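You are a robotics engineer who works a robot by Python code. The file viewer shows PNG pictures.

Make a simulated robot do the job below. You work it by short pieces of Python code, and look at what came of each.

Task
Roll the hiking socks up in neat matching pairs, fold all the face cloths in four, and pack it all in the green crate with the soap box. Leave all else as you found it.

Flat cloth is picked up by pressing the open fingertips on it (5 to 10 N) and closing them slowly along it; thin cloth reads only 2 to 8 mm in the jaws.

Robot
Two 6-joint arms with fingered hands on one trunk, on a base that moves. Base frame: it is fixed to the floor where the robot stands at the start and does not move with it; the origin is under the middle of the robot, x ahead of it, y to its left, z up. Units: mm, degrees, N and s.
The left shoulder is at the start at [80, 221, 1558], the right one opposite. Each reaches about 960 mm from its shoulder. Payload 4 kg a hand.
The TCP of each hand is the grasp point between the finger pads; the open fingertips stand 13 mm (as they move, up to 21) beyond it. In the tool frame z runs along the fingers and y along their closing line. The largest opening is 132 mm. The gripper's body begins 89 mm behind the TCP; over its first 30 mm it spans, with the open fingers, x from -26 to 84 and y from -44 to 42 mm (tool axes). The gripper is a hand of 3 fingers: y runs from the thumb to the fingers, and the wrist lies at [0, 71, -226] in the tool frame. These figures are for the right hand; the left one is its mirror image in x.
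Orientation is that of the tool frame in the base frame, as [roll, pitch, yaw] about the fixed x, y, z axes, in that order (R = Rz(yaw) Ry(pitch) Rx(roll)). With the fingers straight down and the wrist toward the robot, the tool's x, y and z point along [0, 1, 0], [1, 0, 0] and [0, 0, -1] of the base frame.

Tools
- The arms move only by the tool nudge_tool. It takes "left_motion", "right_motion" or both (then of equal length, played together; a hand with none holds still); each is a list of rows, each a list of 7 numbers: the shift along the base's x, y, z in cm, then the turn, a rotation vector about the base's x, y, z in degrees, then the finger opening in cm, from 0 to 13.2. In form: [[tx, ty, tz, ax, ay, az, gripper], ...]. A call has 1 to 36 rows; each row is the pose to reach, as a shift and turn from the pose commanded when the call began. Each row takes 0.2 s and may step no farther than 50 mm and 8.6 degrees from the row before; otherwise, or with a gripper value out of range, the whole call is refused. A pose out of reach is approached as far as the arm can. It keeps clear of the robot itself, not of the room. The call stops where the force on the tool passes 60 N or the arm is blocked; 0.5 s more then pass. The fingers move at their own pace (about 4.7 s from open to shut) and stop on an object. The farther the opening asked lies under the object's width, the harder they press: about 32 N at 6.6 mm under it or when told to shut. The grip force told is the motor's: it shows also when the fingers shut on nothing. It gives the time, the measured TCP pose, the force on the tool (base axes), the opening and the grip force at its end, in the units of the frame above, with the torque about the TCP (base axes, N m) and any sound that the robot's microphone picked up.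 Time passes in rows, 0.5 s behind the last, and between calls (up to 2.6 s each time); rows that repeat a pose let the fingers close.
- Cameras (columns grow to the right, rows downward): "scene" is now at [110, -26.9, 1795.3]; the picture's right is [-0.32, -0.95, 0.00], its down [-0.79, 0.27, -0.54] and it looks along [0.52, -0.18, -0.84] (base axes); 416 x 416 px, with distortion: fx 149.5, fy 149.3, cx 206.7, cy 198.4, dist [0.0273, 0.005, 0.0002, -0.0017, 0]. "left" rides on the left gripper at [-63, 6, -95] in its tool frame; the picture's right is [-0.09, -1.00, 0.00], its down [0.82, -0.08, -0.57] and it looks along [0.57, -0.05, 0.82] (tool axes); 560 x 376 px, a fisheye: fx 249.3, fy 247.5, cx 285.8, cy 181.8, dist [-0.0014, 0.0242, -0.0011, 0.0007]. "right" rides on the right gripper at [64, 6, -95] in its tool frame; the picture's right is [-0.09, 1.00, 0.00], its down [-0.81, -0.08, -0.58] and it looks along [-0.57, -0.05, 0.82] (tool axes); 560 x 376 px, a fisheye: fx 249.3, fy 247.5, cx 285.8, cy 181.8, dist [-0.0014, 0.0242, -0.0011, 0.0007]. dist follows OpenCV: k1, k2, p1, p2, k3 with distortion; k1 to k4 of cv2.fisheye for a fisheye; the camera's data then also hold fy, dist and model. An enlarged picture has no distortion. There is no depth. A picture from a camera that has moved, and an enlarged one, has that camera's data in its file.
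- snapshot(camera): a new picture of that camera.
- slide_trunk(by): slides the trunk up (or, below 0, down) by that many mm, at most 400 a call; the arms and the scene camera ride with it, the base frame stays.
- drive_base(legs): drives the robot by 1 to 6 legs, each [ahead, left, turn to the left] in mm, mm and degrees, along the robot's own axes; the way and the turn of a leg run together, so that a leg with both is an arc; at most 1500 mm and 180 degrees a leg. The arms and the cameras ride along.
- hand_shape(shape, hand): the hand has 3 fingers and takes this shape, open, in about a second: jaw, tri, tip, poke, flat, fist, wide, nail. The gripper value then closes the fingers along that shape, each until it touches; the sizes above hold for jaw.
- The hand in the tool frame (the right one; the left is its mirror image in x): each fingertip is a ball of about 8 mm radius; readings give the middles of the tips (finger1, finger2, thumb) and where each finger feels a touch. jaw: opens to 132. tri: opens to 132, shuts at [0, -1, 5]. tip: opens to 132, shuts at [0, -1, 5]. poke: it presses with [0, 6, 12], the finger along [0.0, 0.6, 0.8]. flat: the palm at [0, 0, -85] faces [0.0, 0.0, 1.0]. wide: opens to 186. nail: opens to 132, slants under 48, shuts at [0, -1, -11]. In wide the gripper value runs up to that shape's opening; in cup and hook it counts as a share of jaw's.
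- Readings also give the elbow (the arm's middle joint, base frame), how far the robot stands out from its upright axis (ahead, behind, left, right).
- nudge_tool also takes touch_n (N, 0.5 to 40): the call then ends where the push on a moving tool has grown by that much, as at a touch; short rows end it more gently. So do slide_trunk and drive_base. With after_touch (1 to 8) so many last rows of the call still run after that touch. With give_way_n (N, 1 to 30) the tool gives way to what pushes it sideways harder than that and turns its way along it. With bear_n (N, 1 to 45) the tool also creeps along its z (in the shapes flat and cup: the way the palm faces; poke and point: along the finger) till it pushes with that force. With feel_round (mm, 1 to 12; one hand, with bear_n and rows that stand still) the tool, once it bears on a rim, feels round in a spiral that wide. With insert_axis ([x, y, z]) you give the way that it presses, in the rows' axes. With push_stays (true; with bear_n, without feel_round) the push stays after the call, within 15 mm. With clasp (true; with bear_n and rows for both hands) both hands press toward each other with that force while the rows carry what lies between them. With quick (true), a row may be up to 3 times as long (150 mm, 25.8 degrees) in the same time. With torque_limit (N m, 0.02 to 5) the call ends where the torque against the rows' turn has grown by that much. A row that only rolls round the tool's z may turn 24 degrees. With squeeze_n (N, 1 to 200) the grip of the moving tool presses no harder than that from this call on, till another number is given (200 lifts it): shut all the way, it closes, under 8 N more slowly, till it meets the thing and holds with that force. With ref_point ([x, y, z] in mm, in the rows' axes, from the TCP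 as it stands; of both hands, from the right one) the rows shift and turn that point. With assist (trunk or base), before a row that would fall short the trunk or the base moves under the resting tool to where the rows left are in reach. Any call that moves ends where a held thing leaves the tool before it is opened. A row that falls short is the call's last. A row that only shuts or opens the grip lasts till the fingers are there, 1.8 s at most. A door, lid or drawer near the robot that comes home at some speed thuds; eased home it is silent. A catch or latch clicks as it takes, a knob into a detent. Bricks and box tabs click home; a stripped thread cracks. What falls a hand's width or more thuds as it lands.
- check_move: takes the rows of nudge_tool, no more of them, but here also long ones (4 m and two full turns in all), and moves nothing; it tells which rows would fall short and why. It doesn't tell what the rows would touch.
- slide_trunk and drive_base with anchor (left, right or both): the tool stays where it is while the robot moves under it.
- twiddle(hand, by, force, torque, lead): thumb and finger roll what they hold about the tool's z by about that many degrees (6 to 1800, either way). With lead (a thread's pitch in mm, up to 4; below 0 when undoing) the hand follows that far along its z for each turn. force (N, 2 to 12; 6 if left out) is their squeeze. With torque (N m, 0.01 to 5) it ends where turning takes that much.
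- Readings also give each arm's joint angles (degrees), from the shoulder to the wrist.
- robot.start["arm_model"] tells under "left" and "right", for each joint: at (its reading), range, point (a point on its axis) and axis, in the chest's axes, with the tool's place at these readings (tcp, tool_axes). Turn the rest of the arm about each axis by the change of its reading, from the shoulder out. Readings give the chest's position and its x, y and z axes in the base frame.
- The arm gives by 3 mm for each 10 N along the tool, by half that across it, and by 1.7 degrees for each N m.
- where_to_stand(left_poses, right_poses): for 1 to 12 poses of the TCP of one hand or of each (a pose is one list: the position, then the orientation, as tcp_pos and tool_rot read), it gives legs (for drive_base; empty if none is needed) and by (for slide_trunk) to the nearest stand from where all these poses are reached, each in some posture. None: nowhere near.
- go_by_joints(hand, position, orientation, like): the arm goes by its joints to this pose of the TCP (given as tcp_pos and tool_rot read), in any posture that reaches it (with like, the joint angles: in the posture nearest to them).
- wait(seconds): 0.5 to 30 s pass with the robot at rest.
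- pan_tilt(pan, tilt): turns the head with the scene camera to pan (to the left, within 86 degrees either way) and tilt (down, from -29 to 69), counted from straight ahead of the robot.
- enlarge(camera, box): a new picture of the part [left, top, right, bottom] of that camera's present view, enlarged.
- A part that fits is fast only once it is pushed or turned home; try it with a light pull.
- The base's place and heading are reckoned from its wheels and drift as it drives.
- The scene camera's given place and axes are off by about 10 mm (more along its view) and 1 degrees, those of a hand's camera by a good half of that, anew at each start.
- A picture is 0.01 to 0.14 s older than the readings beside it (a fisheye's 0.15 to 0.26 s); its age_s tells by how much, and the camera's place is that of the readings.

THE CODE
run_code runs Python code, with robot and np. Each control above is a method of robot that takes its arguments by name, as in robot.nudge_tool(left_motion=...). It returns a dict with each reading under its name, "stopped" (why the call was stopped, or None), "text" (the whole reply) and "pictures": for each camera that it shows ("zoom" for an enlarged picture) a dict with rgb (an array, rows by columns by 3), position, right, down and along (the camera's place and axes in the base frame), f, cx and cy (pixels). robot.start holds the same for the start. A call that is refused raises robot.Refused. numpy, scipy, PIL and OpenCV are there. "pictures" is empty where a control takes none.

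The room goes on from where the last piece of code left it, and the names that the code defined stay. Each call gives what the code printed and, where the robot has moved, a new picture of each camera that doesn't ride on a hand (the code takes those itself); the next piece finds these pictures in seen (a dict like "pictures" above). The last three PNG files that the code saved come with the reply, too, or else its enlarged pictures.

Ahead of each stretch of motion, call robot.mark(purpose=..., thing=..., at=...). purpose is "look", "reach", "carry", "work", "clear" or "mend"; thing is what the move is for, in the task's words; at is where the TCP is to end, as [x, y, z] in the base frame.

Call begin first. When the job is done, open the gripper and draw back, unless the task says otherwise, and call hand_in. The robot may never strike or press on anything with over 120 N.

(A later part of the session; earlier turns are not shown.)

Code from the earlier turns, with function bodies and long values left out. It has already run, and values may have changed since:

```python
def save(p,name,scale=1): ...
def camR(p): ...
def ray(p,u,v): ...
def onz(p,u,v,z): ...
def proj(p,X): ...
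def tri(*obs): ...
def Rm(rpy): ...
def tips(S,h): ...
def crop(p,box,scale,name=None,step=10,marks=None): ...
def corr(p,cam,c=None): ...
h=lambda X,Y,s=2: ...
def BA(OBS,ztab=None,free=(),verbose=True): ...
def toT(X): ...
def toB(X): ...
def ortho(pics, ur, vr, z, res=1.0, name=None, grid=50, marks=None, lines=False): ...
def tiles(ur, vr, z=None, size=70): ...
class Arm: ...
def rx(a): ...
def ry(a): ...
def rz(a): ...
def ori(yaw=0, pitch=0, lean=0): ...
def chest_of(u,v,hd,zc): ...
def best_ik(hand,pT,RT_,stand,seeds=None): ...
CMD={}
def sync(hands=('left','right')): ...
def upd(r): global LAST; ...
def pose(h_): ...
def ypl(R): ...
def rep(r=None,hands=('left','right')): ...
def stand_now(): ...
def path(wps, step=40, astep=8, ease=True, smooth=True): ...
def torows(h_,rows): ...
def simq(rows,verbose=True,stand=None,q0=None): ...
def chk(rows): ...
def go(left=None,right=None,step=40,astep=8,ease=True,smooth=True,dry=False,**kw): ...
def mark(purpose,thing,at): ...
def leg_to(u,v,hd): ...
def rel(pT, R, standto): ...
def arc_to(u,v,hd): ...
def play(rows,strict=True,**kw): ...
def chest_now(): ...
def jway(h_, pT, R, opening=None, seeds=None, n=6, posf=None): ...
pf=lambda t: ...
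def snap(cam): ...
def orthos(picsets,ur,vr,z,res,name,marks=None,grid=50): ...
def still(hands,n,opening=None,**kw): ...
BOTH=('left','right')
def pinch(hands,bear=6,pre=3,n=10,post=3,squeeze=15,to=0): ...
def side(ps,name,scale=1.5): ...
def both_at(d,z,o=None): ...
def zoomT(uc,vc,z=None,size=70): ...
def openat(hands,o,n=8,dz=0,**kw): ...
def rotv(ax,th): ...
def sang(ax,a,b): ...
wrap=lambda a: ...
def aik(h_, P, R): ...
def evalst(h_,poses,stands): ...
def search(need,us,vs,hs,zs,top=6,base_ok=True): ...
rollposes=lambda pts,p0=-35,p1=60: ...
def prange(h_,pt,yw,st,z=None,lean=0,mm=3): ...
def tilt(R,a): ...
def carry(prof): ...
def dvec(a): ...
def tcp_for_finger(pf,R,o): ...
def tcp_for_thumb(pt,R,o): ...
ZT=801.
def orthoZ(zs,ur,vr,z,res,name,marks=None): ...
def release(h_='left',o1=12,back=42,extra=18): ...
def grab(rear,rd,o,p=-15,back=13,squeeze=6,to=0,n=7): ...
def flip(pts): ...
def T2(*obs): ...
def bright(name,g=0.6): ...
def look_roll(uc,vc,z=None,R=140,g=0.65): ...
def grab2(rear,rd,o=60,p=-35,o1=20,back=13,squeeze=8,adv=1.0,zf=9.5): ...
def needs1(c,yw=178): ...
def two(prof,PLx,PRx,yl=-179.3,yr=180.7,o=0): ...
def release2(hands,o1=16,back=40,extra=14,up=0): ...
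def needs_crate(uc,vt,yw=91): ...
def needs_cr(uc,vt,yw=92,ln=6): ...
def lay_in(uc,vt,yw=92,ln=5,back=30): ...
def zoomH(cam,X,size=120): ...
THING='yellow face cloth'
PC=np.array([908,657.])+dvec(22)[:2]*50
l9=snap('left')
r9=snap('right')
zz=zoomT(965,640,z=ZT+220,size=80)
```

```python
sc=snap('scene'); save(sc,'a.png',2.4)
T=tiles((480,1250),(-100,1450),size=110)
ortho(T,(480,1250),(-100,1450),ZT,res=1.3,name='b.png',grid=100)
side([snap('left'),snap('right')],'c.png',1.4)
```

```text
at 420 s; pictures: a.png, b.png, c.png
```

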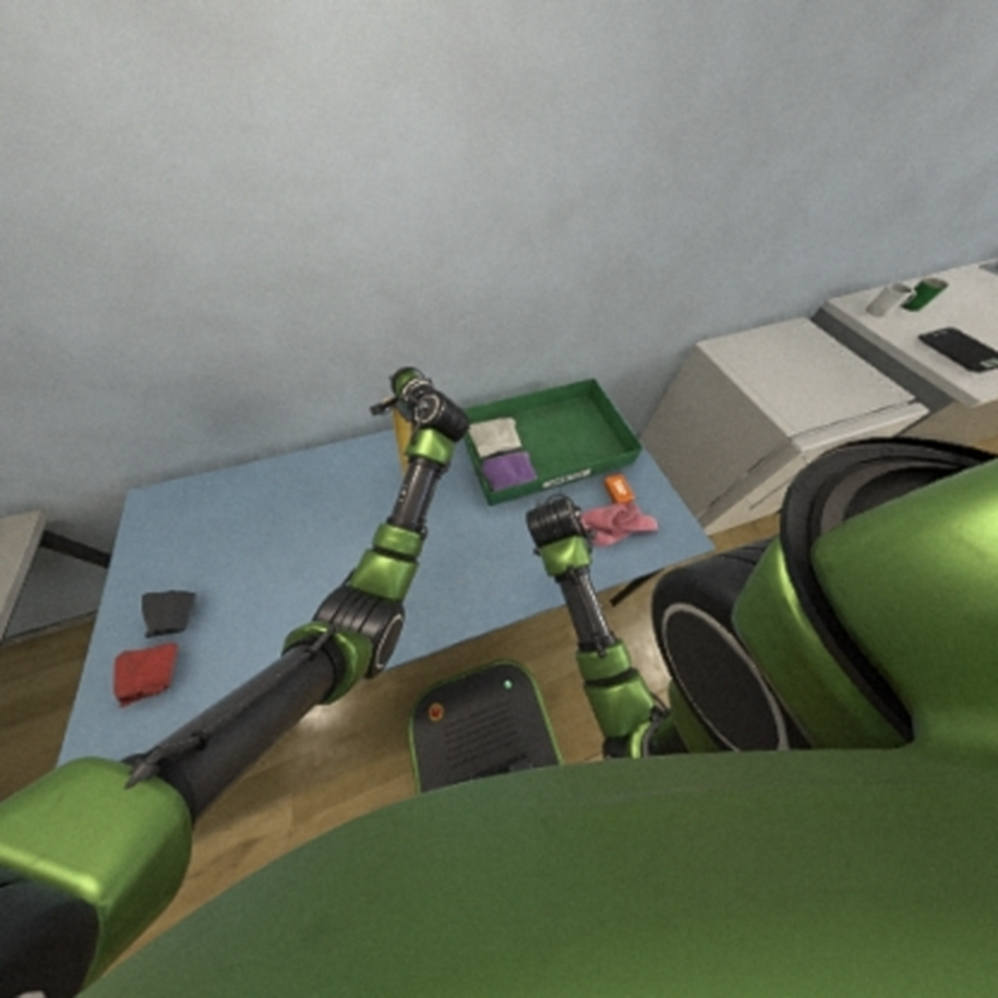

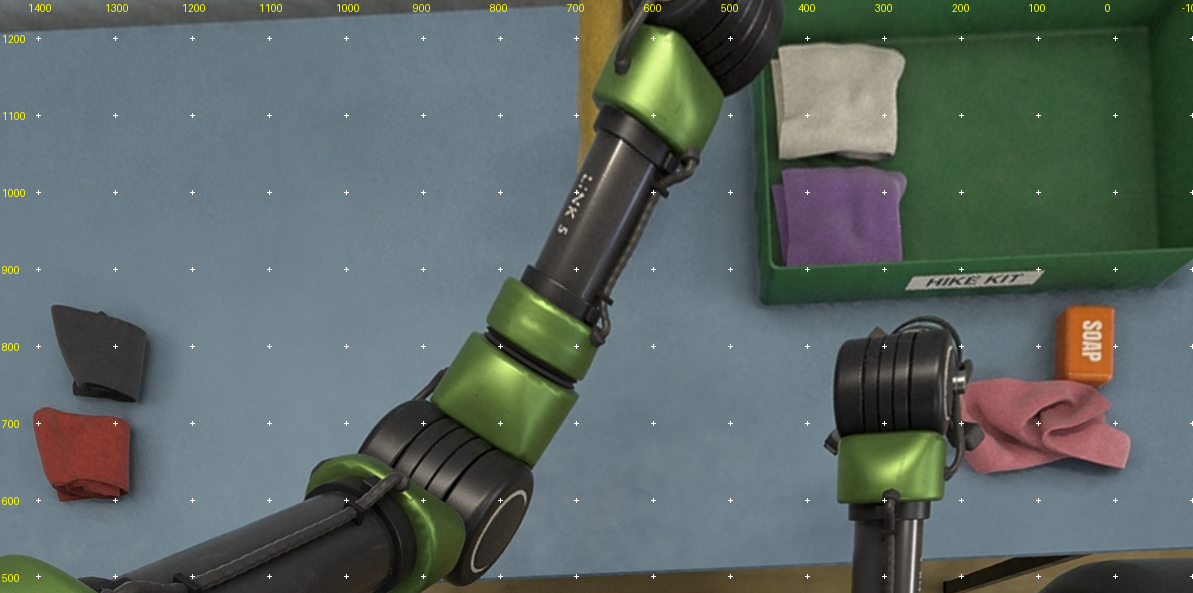

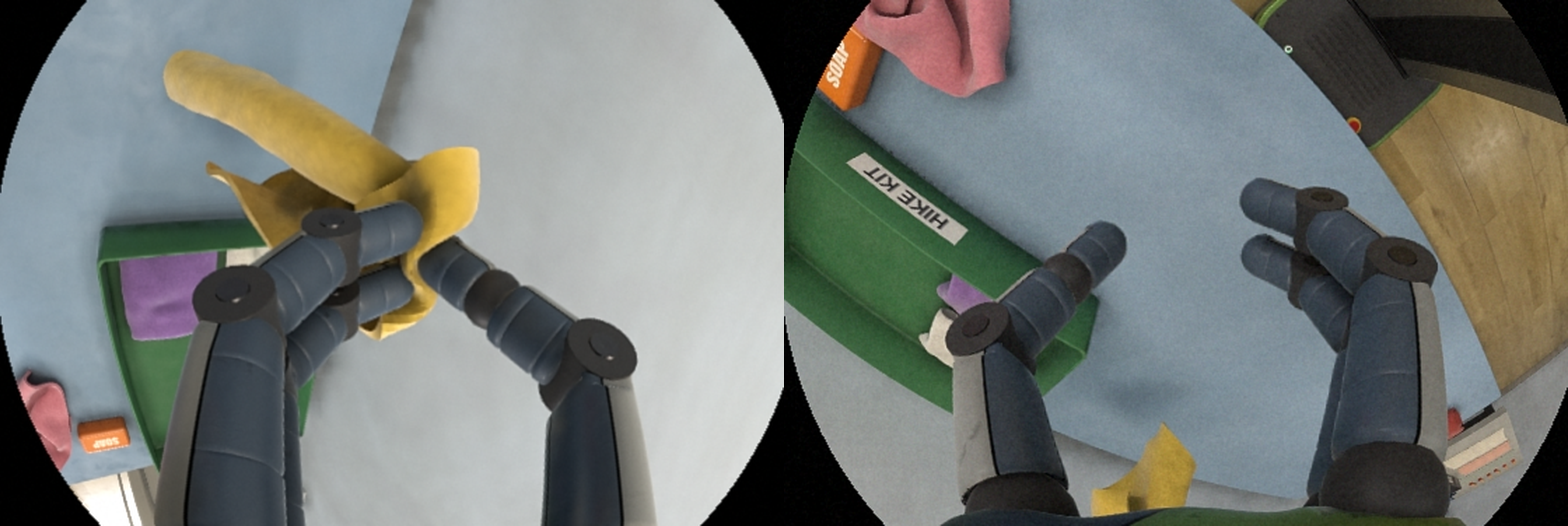

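```python
W=[([900,585,ZT+368],ori(-168,-44),0),([790,640,ZT+245],ori(-175,-45),0),([680,730,ZT+120],ori(-178,-42),0),([590,810,ZT+42],ori(-179,-36),0)]
rows=go(left=W,step=32,dry=True)
print(THING)
```

```text
left 20 margins [52, 54, 57, 57, 55, 54, 53, 52, 52, 52, 53, 53, 50, 48, 45, 43, 41, 39, 37, 36] end q [ -39.  -30.   84. -113.  -41.  -50.] max dq 5
every row is in reach
left fingertips at the last pose, as now bent (base frame): [[799.0, 617.0, 837.0], [792.0, 594.0, 837.0], [807.0, 602.0, 848.0]]
yellow face cloth
at 420 s; pictures: scene
```

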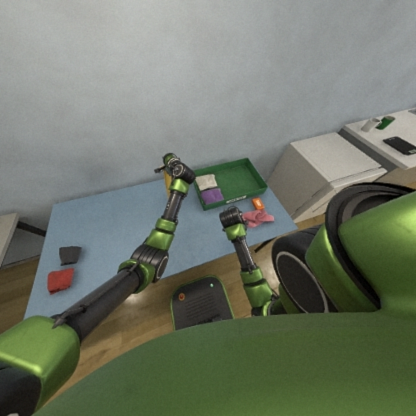

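```python
mark('work',THING,[590,810,ZT+42])
go(left=W,step=32); rep()
T=tiles((480,1000),(450,950),size=75)
ortho(T,(480,1000),(450,950),ZT,res=.6,name='b.png',grid=50)
side([snap('left'),snap('right')],'c.png',1.4)
```

```text
t 424.5 stopped: None
  left [589.3 810.1 843.5] ypl [-179.3  -35.9    0.1] F [ 0.6 -0.9 -1.2] open 7.5 grip 15.0 q [-39.0, -30.0, 84.0, -113.0, -41.0, -50.0]
  right [ 624.8  386.4 1015.2] ypl [140.   -0.1   0.2] F [ 1.  -0.1 -0.4] open 40.8 grip 0.1 q [-0.0, -22.0, 125.0, -27.0, -73.0, -138.0]
   left joints allow a turn about the tool's z of : [10.0, -310.0]
at 425 s; pictures: scene, b.png, c.png
```

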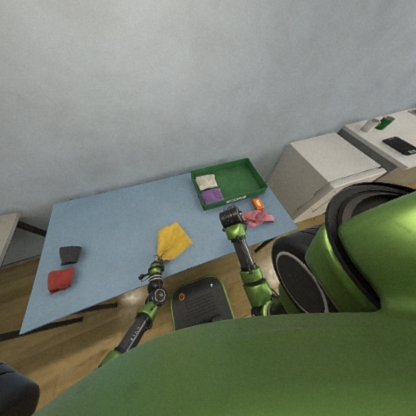

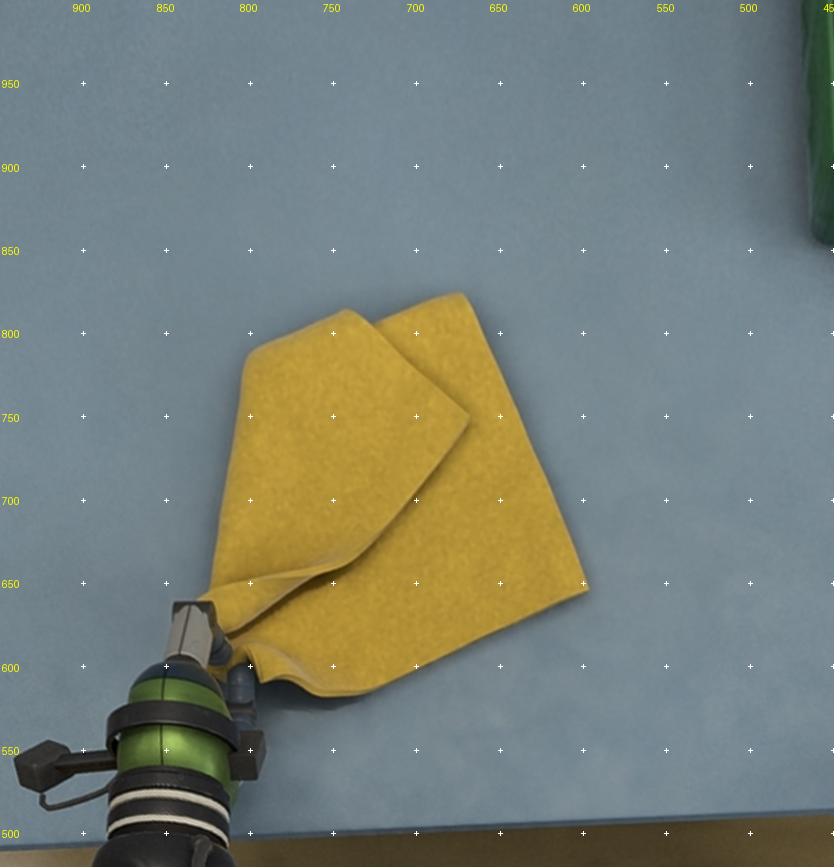

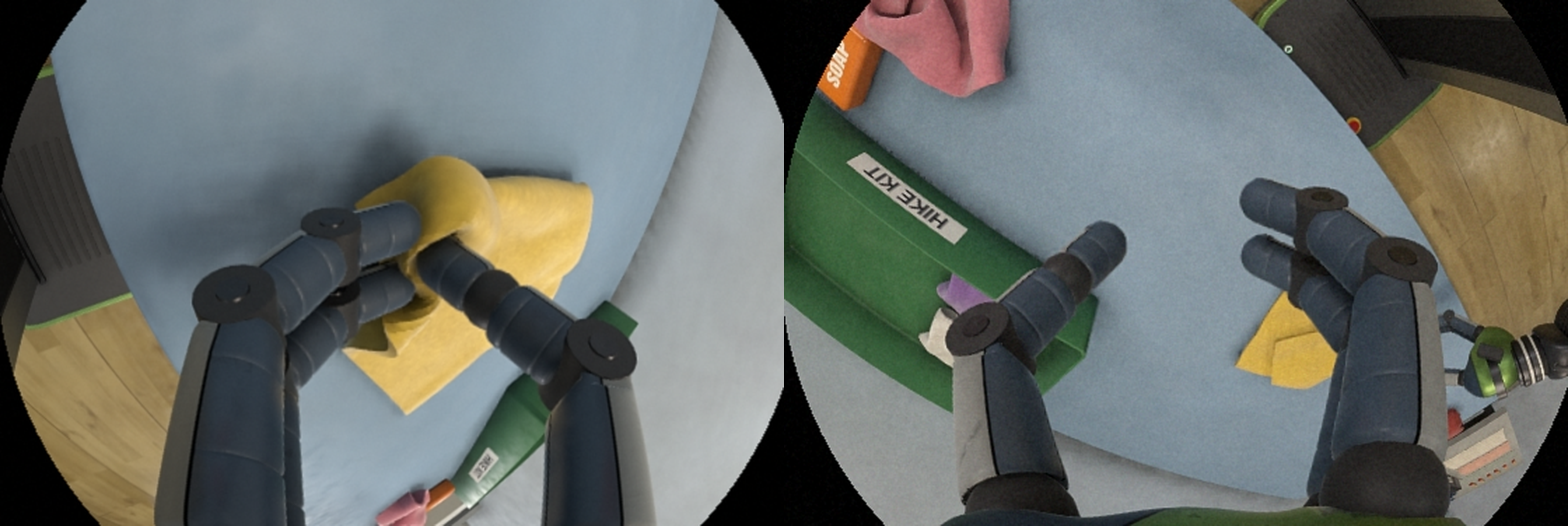

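```python
st=stand_now()
for yw in (170,180,190,200,205):
    q,m=evalst('right',[([670,640,ZT+17],ori(yw,0)),([850,560,ZT+290],ori(yw-20,-35))],[st]); print(yw,np.round(m.ravel(),1),np.round(q[0,0]))
z=zoomT(660,630,size=40); orthoZ([z],(580,760),(560,760),ZT+2,.25,'a.png',marks=[(670,638)])
```

```text
170 [45.1 46.7] [ -39.   -0.   72.  -39.  -51. -110.]
180 [39.6 45. ] [ -37.   -2.   74.  -35.  -45. -122.]
190 [33.8 41.2] [ -36.   -3.   75.  -28.  -39. -136.]
200 [18.  29.2] [ -34.   -3.   76.  -17.  -34. -154.]
205 [ 7.9 18.4] [ -32.   -4.   76.  -11.  -33. -164.]
at 425 s; pictures: a.png
```

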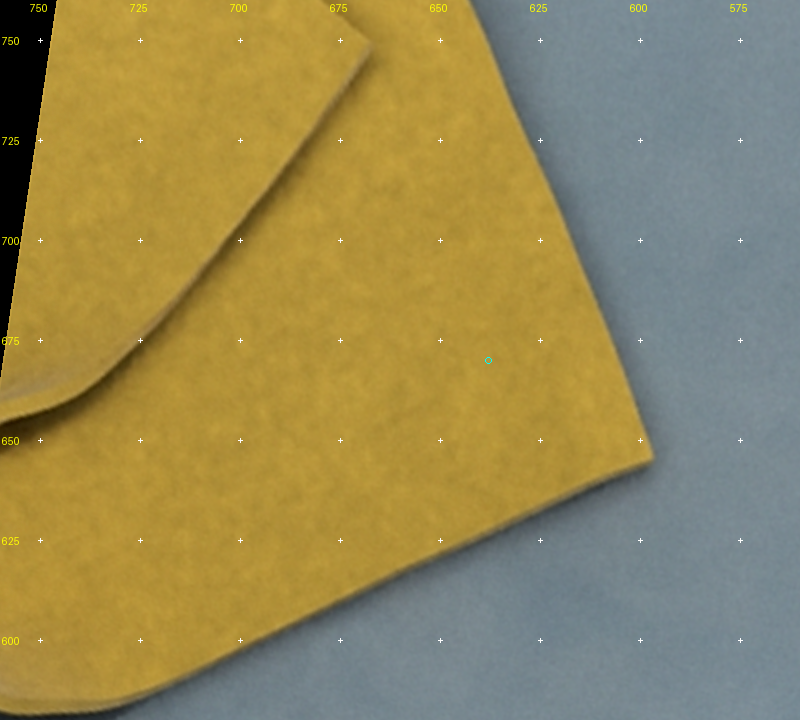

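```python
PRc=np.array([671.,642.])
mark('reach',THING,[*PRc,ZT+17])
go(right=[([660,570,ZT+130],ori(180,0),50),([*PRc,ZT+55],ori(195,0),50),([*PRc,ZT+17],ori(195,0),50)],step=36); rep(hands=['right'])
side([snap('right')],'c.png',1.4)
mark('work',THING,[*PRc,ZT+13])
pinch(['right'],bear=6.5,pre=3,n=9,post=1,squeeze=15); CMD['right'][2]=0; rep()
side([snap('left'),snap('right')],'b.png',1.4)
```

```text
t 428.0 stopped: None
  right [671.3 642.3 818.1] ypl [-165.    -0.1   -0.1] F [0.4 0.1 0.2] open 50.1 grip 0.0 q [-35.0, -3.0, 75.0, -23.0, -36.0, -144.0]
   right joints allow a turn about the tool's z of : [330.0, -10.0]
t 433.1 stopped: None
  left [589.2 810.7 843.4] ypl [-179.2  -35.9    0. ] F [ 0.9 -0.8 -1.1] open 7.5 grip 15.3 q [-39.0, -30.0, 84.0, -113.0, -41.0, -50.0]
  right [671.9 643.1 814.4] ypl [-165.    -0.2   -0.1] F [ 0.3 -1.2  6.5] open 12.3 grip 14.7 q [-35.0, -2.0, 74.0, -24.0, -36.0, -144.0]
   left_mean force : [0.42, -1.06, -1.07]
   right_mean force : [0.01, -0.9, 5.65]
   right joints allow a turn about the tool's z of : [330.0, -10.0]
at 433 s; pictures: scene, c.png, b.png
```

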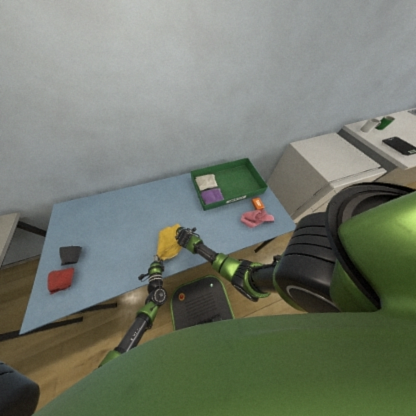

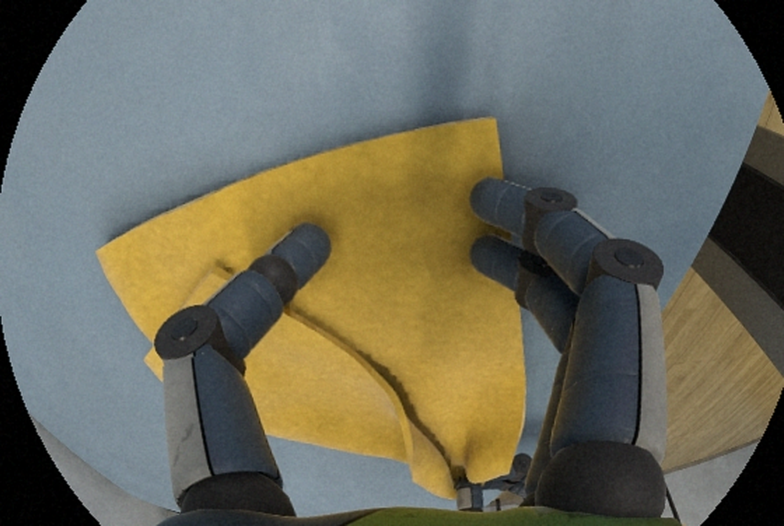

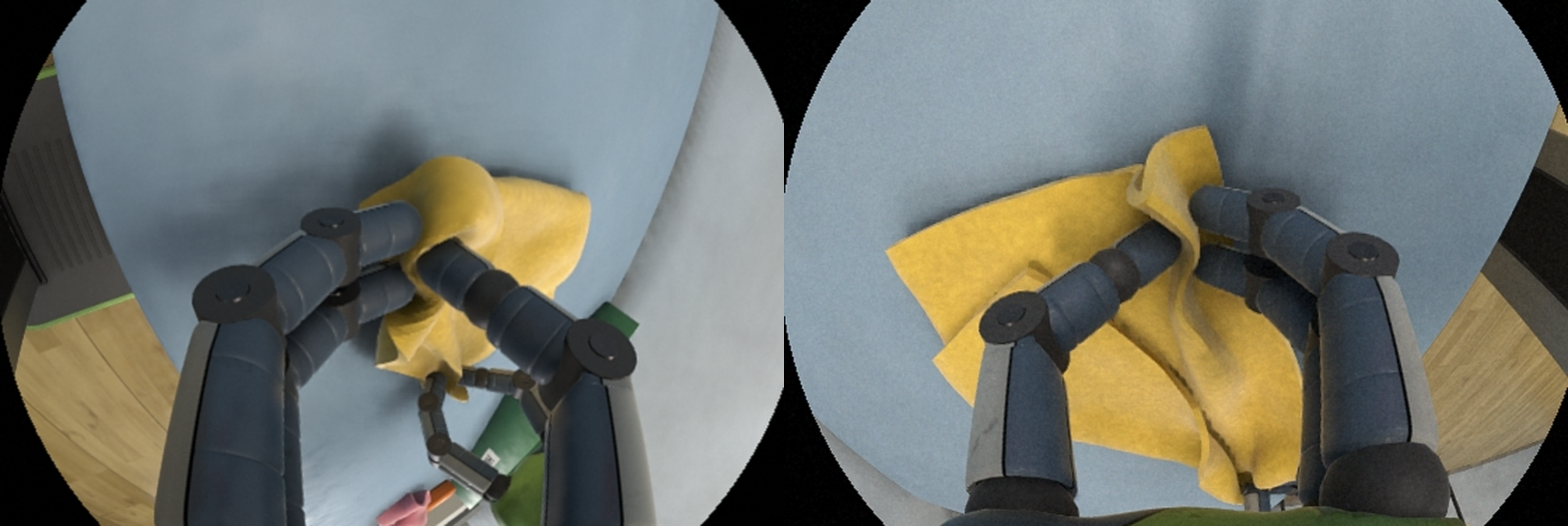

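```python
WL=[([630,800,ZT+110],ori(-176,-30),0),([760,780,ZT+235],ori(-176,-30),0),([890,765,ZT+295],ori(-178,-35),0)]
WR=[([690,622,ZT+100],ori(190,-10),0),([785,586,ZT+232],ori(183,-25),0),([893,567,ZT+295],ori(179,-35),0)]
rows=go(left=WL,right=WR,step=36,dry=True)
print([round(np.linalg.norm(a[0]-b[0])) for a,b in zip(rows['left'],rows['right'])])
mark('work',THING,[890,765,ZT+295])
go(left=WL,right=WR,step=36); rep()
z=zoomT(890,665,z=ZT+170,size=90); save(z,'a.png',1.6)
side([snap('left'),snap('right')],'b.png',1.4)
```

```text
left 13 margins [36, 35, 36, 38, 39, 37, 35, 35, 33, 29, 26, 24, 23] end q [ -18.    3.  102.  -31.  -35. -149.] max dq 16
right 13 margins [28, 30, 32, 32, 31, 30, 29, 28, 28, 27, 27, 28, 29] end q [ -19.    4.  101.  -37.  -37. -143.] max dq 8
every row is in reach
left fingertips at the last pose, as now bent (base frame): [[1073.0, 487.0, 1090.0], [1066.0, 464.0, 1090.0], [1082.0, 472.0, 1100.0]]
right fingertips at the last pose, as now bent (base frame): [[1008.0, 274.0, 1085.0], [1017.0, 296.0, 1086.0], [1027.0, 280.0, 1098.0]]
[188, 188, 188, 189, 190, 192, 194, 195, 196, 197, 198, 198, 198]
t 436.4 stopped: None
  left [ 890.2  765.4 1097.4] ypl [-178.1  -35.    -0.1] F [ 0.2 -3.  -1. ] open 7.5 grip 15.0 q [-17.0, 2.0, 103.0, -31.0, -35.0, -149.0]
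  right [ 893.3  565.9 1094.5] ypl [179.2 -34.8  -0.1] F [ 1.2  4.1 -1.7] open 11.4 grip 15.2 q [-20.0, 3.0, 102.0, -37.0, -37.0, -143.0]
   left joints allow a turn about the tool's z of : [10.0, -140.0]
   right joints allow a turn about the tool's z of : [130.0, -10.0]
at 439 s; pictures: scene, a.png, b.png
```

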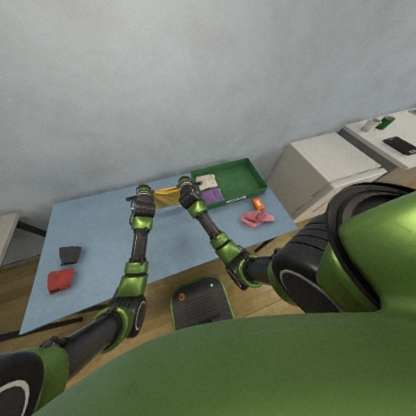

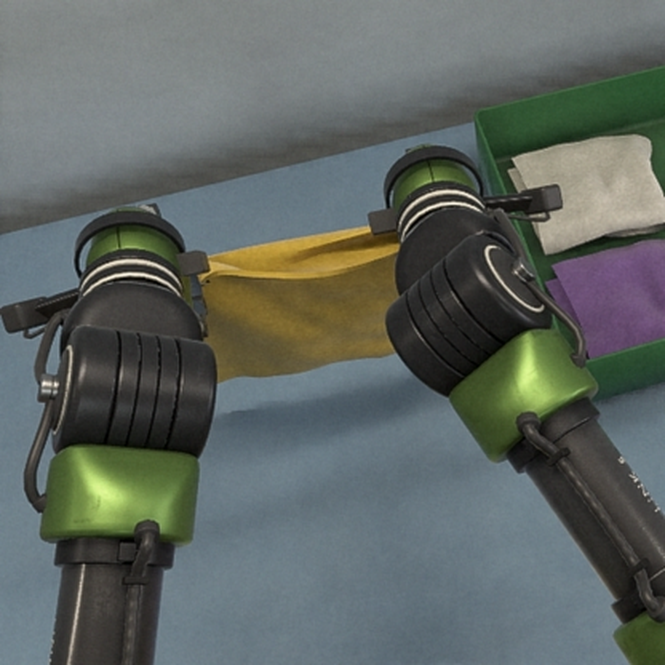

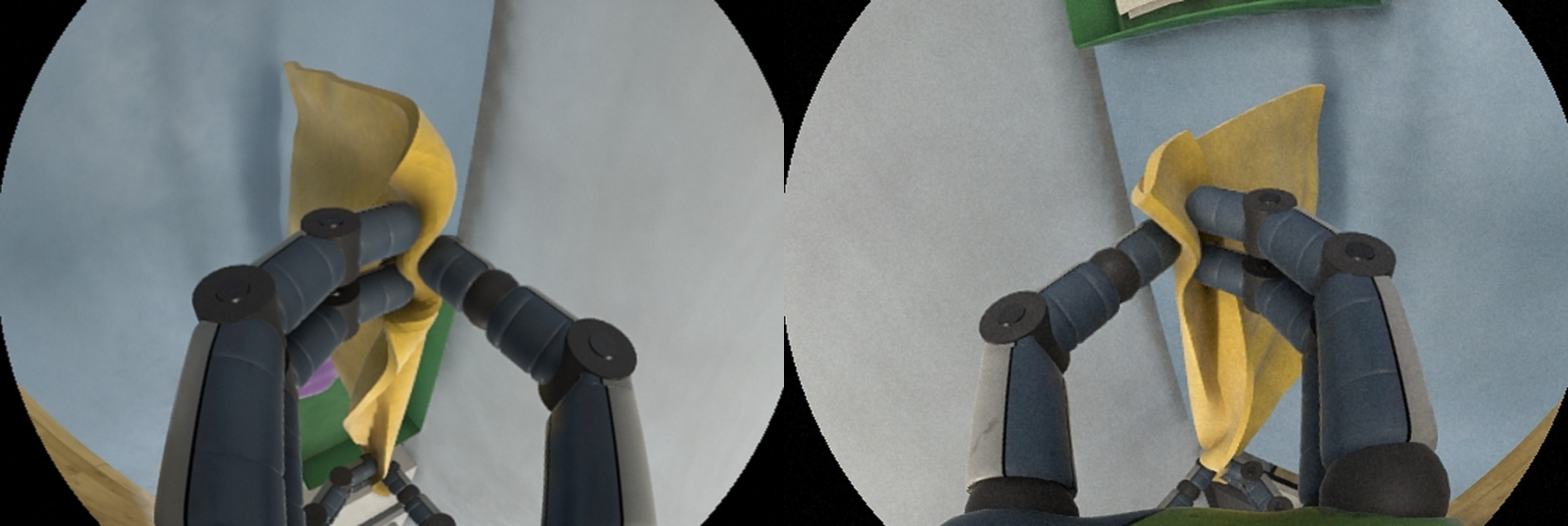

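```python
PL=np.array([890.,763.]); PR=np.array([893.,568.5])
prof=[(-45,252,-36),(-130,170,-38),(-225,92,-32),(-290,52,-16),(-305,36,-5),(-304,22,0)]
Wd=two(prof,PL,PR,-178,179.5)
rows=go(**Wd,step=30,dry=True)
```

```text
left 16 margins [26, 32, 39, 45, 47, 48, 50, 48, 46, 45, 43, 42, 41, 42, 44, 41] end q [ -30.  -19.   91.  -31.  -40. -131.] max dq 14
right 16 margins [31, 37, 44, 46, 47, 49, 50, 49, 48, 46, 45, 44, 43, 44, 46, 48] end q [ -36.  -18.   90.  -35.  -44. -123.] max dq 13
every row is in reach
left fingertips at the last pose, as now bent (base frame): [[777.0, 574.0, 821.0], [772.0, 551.0, 821.0], [790.0, 558.0, 822.0]]
right fingertips at the last pose, as now bent (base frame): [[716.0, 364.0, 818.0], [723.0, 387.0, 818.0], [737.0, 370.0, 819.0]]
at 442 s; pictures: scene
```

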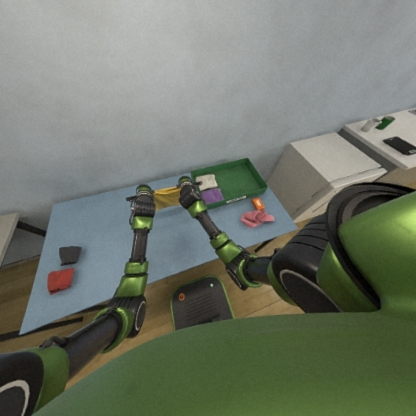

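```python
mark('work',THING,[586,763,ZT+22])
go(**Wd,step=30); rep()
T=tiles((480,900),(450,880),size=75)
ortho(T,(480,900),(450,880),ZT,res=.6,name='a.png',grid=50)
side([snap('left'),snap('right')],'b.png',1.4)
```

```text
t 446.3 stopped: None
  left [585.6 763.6 823.6] ypl [-178.    -0.1    0.2] F [ 0.6 -2.4  1. ] open 7.2 grip 14.6 q [-30.0, -20.0, 91.0, -31.0, -40.0, -131.0]
  right [588.4 567.7 820.9] ypl [179.6   0.2   0. ] F [ 0.8  0.9 -0.3] open 9.9 grip 15.0 q [-36.0, -18.0, 89.0, -35.0, -44.0, -122.0]
   left joints allow a turn about the tool's z of : [20.0, -330.0]
   right joints allow a turn about the tool's z of : [320.0, -20.0]
at 446 s; pictures: scene, a.png, b.png
```

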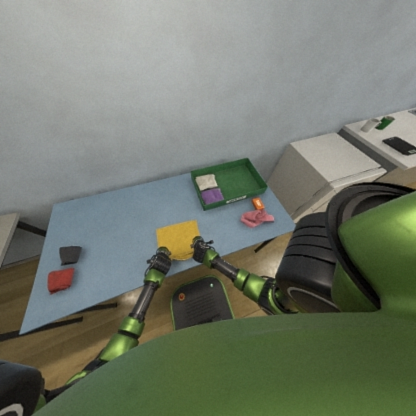

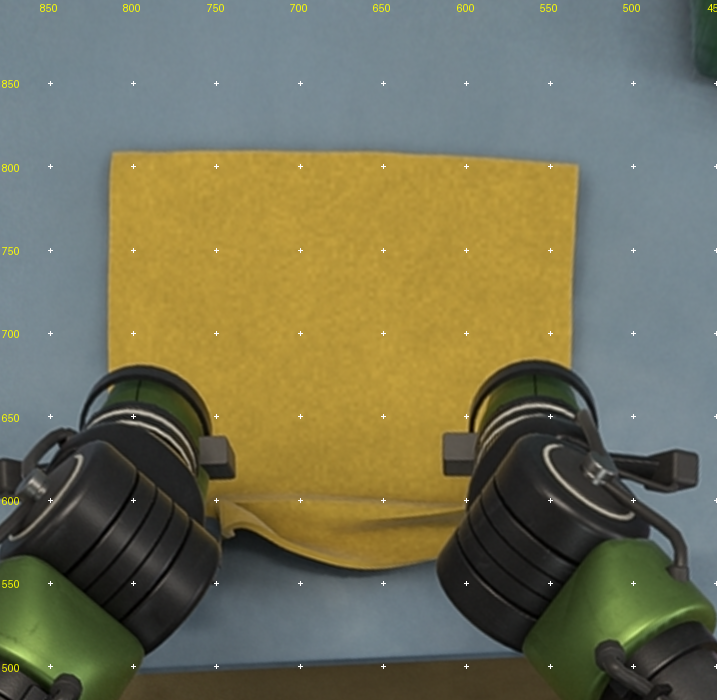

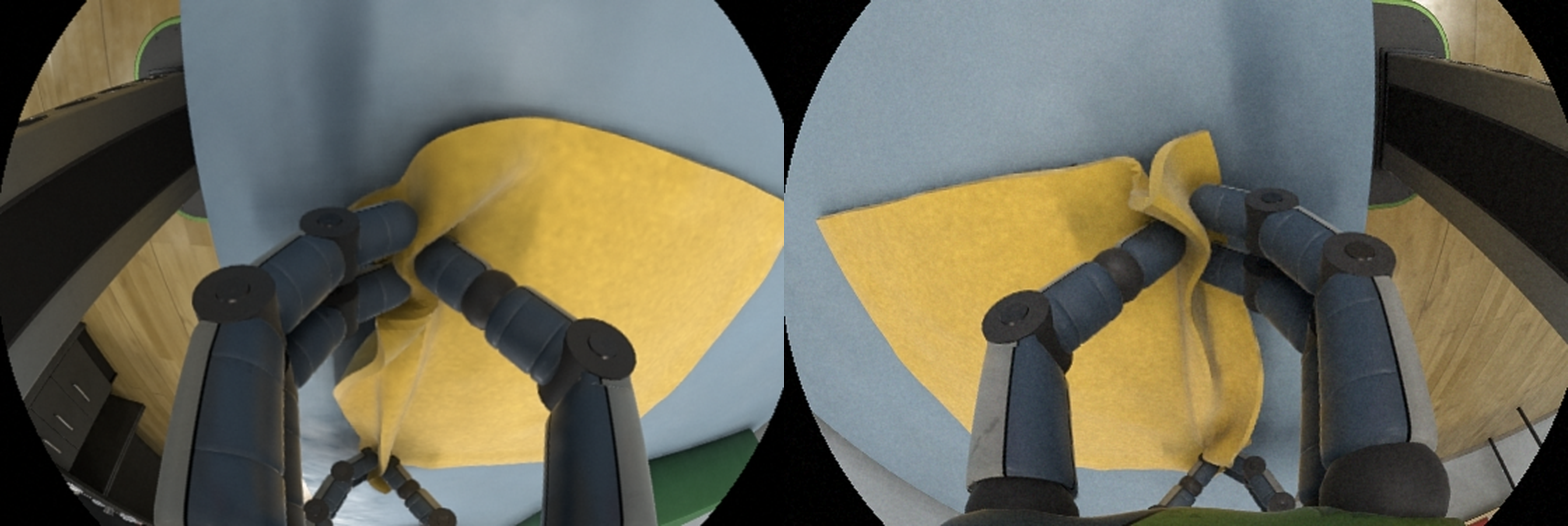

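```python
mark('clear',THING,[650,773,ZT+85])
openat(BOTH,50,n=7)
go(left=[([588,764,ZT+60],ori(-178,0),50),([650,773,ZT+88],ori(-179,0),50)],right=[([590,568,ZT+60],ori(180,0),50),([650,573,ZT+88],ori(180,0),50)],step=28); rep()
T=tiles((480,900),(450,880),size=75)
ortho(T,(480,900),(450,880),ZT,res=.6,name='a.png',grid=50)
pl,pr=snap('left'),snap('right')
side([pl,pr],'b.png',1.4)
orthos([[corr(pl,'left')],[corr(pr,'right')]],(490,850),(500,850),ZT+2,.6,'c.png')
```

```text
t 451.3 stopped: None
  left [649.4 773.7 889.5] ypl [-178.9   -0.1    0.3] F [ 0.1 -0.8 -0.3] open 49.5 grip 0.1 q [-22.0, -16.0, 100.0, -18.0, -47.0, -151.0]
  right [648.6 571.6 886.5] ypl [-179.8    0.3    0.1] F [ 0.5 -0.  -0.4] open 50.1 grip 0.1 q [-29.0, -14.0, 98.0, -25.0, -51.0, -139.0]
   left joints allow a turn about the tool's z of : [10.0, -110.0]
   right joints allow a turn about the tool's z of : [110.0, -20.0]
at 451 s; pictures: scene, a.png, b.png, c.png
```

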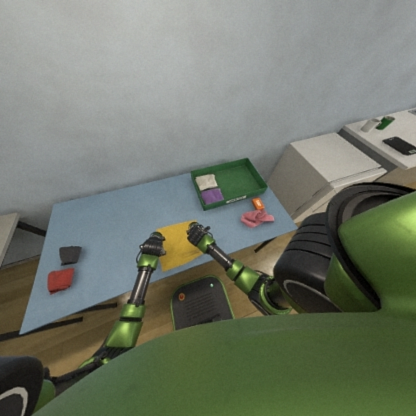

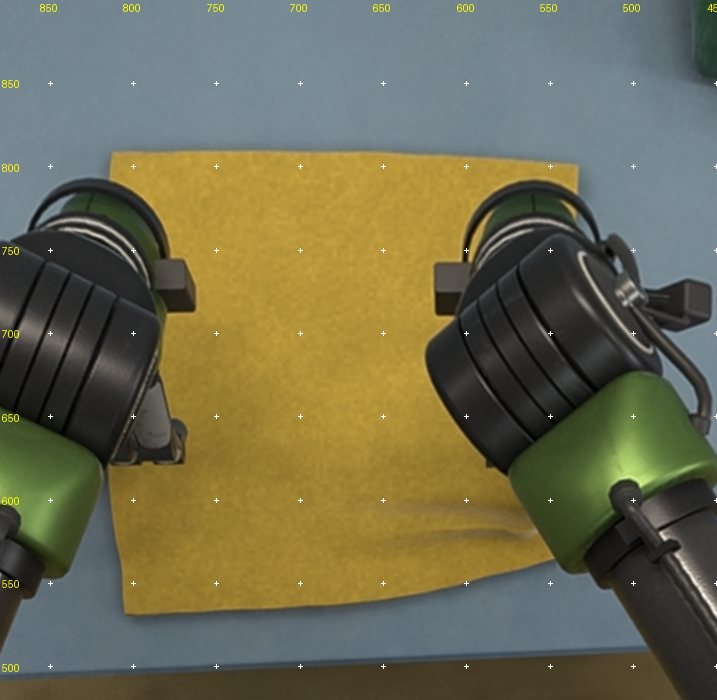

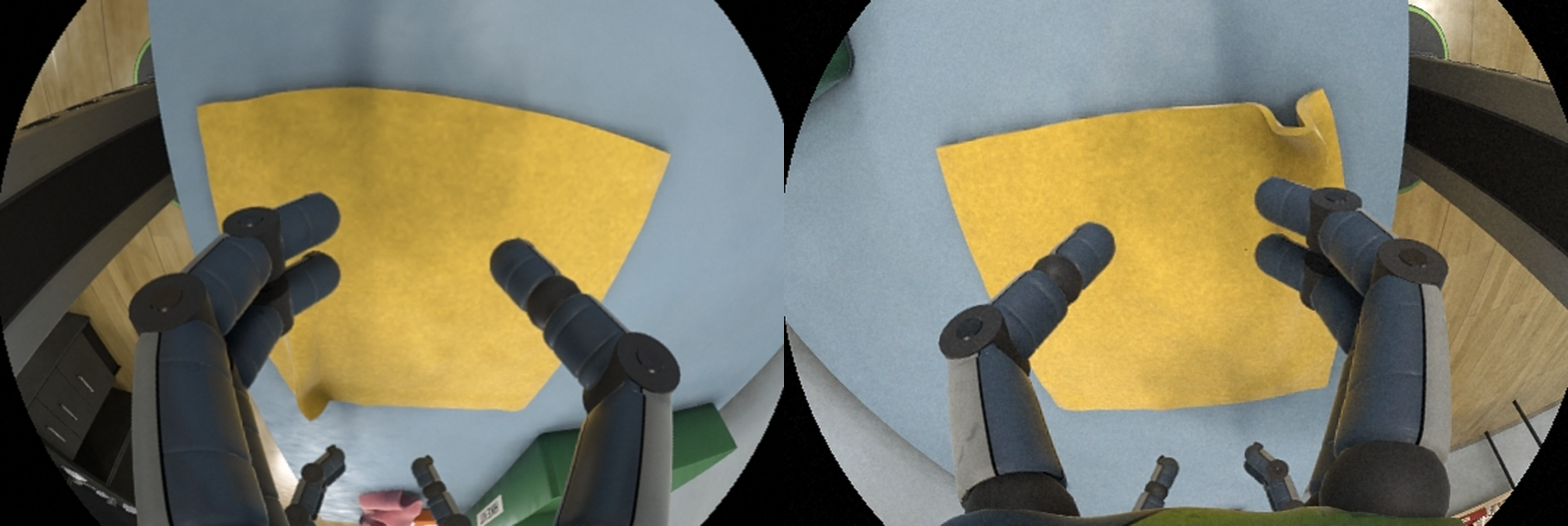

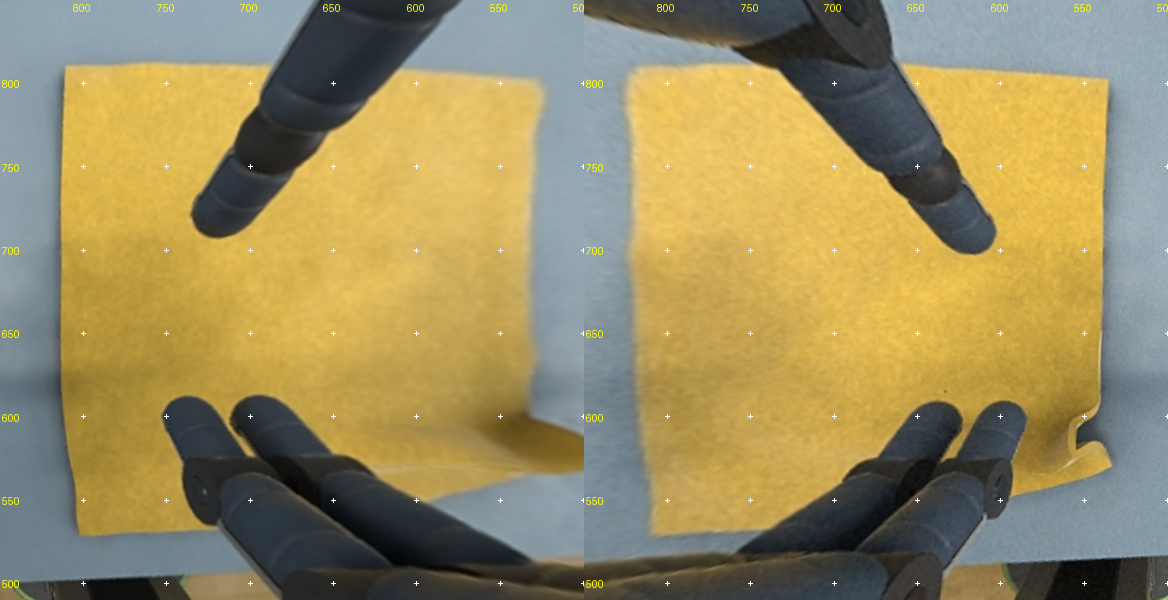

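```python
PL=np.array([669.5,775.5]); PR=np.array([663.5,576.])
mark('reach',THING,[*PL,ZT+17])
go(left=[([*PL,ZT+48],ori(-180,0),50),([*PL,ZT+17],ori(-180,0),50)],right=[([*PR,ZT+48],ori(179,0),50),([*PR,ZT+17],ori(179,0),50)],step=25); rep()
mark('work',THING,[*PL,ZT+13])
pinch(BOTH,bear=6.5,pre=3,n=9,post=1,squeeze=13)
for h in BOTH: CMD[h][2]=0
rep()
side([snap('left'),snap('right')],'b.png',1.4)
```

```text
t 452.7 stopped: None
  left [668.8 775.8 818.9] ypl [-179.8   -0.     0.2] F [ 1.4 -0.4  0.2] open 49.5 grip 0.0 q [-20.0, -10.0, 82.0, -20.0, -36.0, -149.0]
  right [663.4 575.3 816.7] ypl [179.1   0.3   0.1] F [ 0.4 -1.3  2.2] open 50.4 grip 0.0 q [-29.0, -8.0, 80.0, -30.0, -41.0, -131.0]
   left joints allow a turn about the tool's z of : [10.0, -340.0]
   right joints allow a turn about the tool's z of : [330.0, -20.0]
t 458.2 stopped: None
  left [668.8 776.  814.6] ypl [-179.8   -0.1    0.3] F [ 0.4 -0.9  5.6] open 12.9 grip 12.6 q [-20.0, -9.0, 81.0, -20.0, -35.0, -148.0]
  right [663.  575.3 813.8] ypl [179.1   0.3   0. ] F [-1.4  0.3  7.6] open 12.6 grip 13.3 q [-29.0, -8.0, 79.0, -31.0, -40.0, -131.0]
   left_mean force : [-0.25, -0.76, 5.47]
   right_mean force : [0.05, -0.39, 5.71]
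   left joints allow a turn about the tool's z of : [10.0, -340.0]
   right joints allow a turn about the tool's z of : [330.0, -20.0]
at 458 s; pictures: scene, b.png
```

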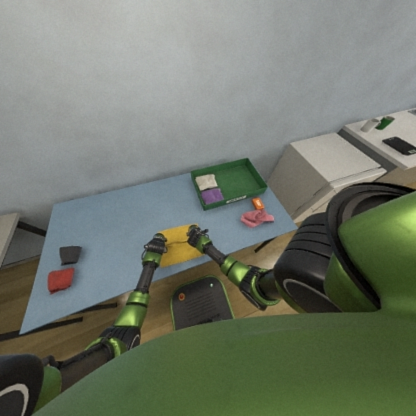

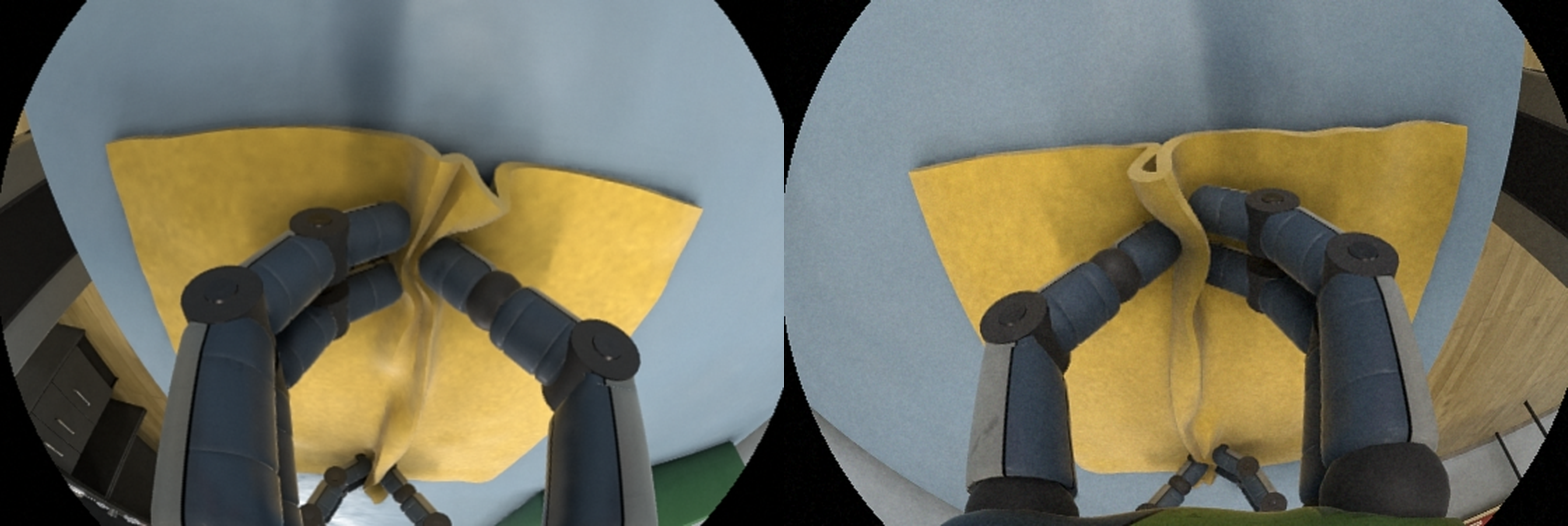

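```python
PL2=np.array([677.,773.5]); PR2=np.array([681.,578.])
mark('work',THING,[730,773,ZT+152])
up_=dict(left=[([674,774.5,ZT+45],ori(-179.5,0),0)]+two([(30,115,-3),(53,152,-6)],PL2,PR2,-179,180.5)['left'],right=[([669,577,ZT+45],ori(179.5,0),0)]+two([(30,115,-3),(53,152,-6)],PL2,PR2,-179,180.5)['right'])
rows=go(**up_,step=24,dry=True)
go(**up_,step=24); rep()
z=zoomT(730,675,z=ZT+80,size=85); save(z,'a.png',1.4)
side([snap('left'),snap('right')],'b.png',1.4)
```

```text
left 8 margins [23, 21, 20, 19, 18, 17, 16, 15] end q [ -18.   -8.  101.  -17.  -51. -157.] max dq 4
right 8 margins [39, 36, 33, 31, 28, 26, 25, 24] end q [ -24.   -6.  100.  -23.  -53. -148.] max dq 4
every row is in reach
left fingertips at the last pose, as now bent (base frame): [[916.0, 543.0, 947.0], [910.0, 520.0, 947.0], [932.0, 526.0, 951.0]]
right fingertips at the last pose, as now bent (base frame): [[857.0, 332.0, 946.0], [864.0, 355.0, 946.0], [879.0, 338.0, 949.0]]
t 460.5 stopped: None
  left [730.1 773.5 950.1] ypl [-179.3   -5.8   -0.2] F [ 0.7 -0.4 -0.8] open 10.2 grip 13.5 q [-18.0, -8.0, 102.0, -17.0, -51.0, -157.0]
  right [734.5 577.2 950.4] ypl [-179.6   -6.1    0.1] F [ 0.2 -0.1 -0.9] open 12.0 grip 13.2 q [-25.0, -6.0, 100.0, -23.0, -53.0, -147.0]
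   left joints allow a turn about the tool's z of : [10.0, -110.0]
   right joints allow a turn about the tool's z of : [100.0, -10.0]
at 463 s; pictures: scene, a.png, b.png
```

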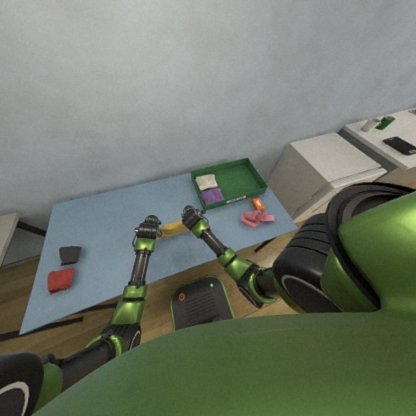

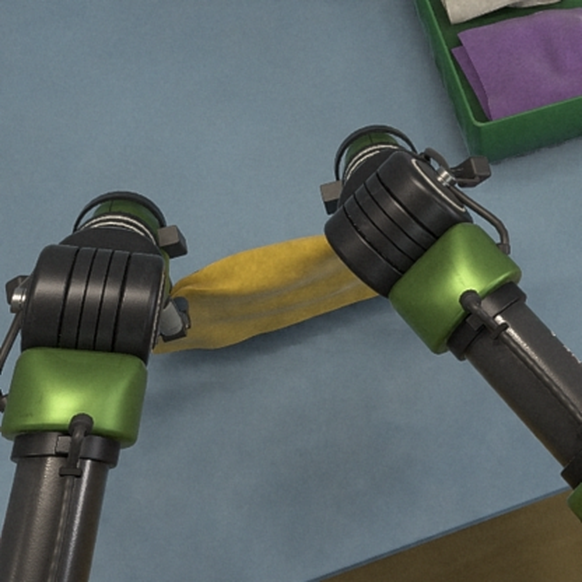

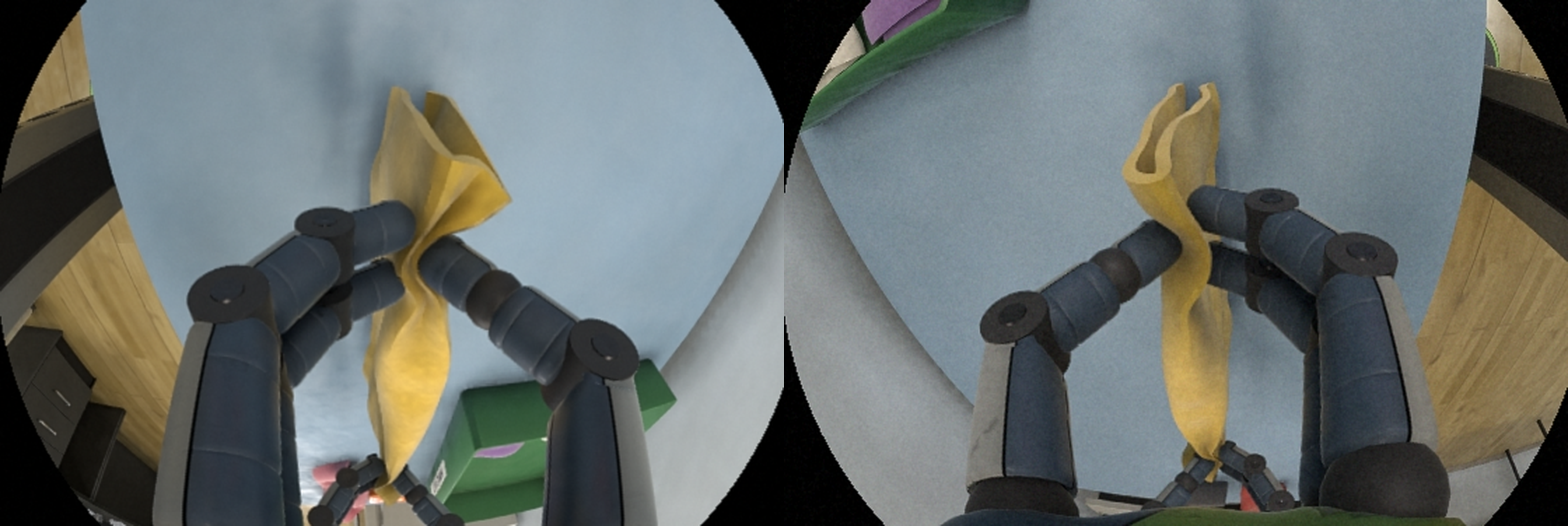

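```python
dn=two([(36,130,-10),(0,102,-18),(-45,68,-28),(-85,42,-36),(-112,26,-42)],PL2,PR2,-179,180.5)
mark('work',THING,[565,773,ZT+26])
go(**dn,step=22); rep()
side([snap('left'),snap('right')],'c.png',1.4)
mark('clear',THING,[530,773,ZT+58])
release2(BOTH,back=36); rep()
T=tiles((480,800),(480,880),size=75)
ortho(T,(480,800),(480,880),ZT+4,res=.5,name='a.png',grid=50)
side([snap('left'),snap('right')],'b.png',1.4)
```

```text
t 465.9 stopped: None
  left [564.9 773.1 824.4] ypl [-179.1  -41.8   -0.3] F [ 1.8 -0.5 -0.4] open 10.2 grip 12.7 q [-70.0, -25.0, 72.0, -98.0, -69.0, -48.0]
  right [568.7 578.  824.2] ypl [-179.8  -42.2   -0.3] F [ 0.6  2.3 -1.3] open 12.0 grip 13.2 q [-77.0, -19.0, 69.0, -92.0, -76.0, -50.0]
   left joints allow a turn about the tool's z of : [40.0, -280.0]
   right joints allow a turn about the tool's z of : [260.0, -80.0]
t 468.3 stopped: None
  left [533.1 772.5 856.2] ypl [-179.1  -41.8   -0.3] F [ 0.2 -0.8 -0.7] open 39.3 grip 0.0 q [-87.0, -29.0, 82.0, -85.0, -83.0, -54.0]
  right [536.6 577.3 856.1] ypl [-179.8  -42.1   -0.3] F [ 0.7  1.9 -1.7] open 42.0 grip 0.1 q [-89.0, -23.0, 79.0, -83.0, -86.0, -56.0]
   left joints allow a turn about the tool's z of : [60.0, -270.0]
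   right joints allow a turn about the tool's z of : [260.0, -80.0]
at 468 s; pictures: scene, c.png, a.png, b.png
```

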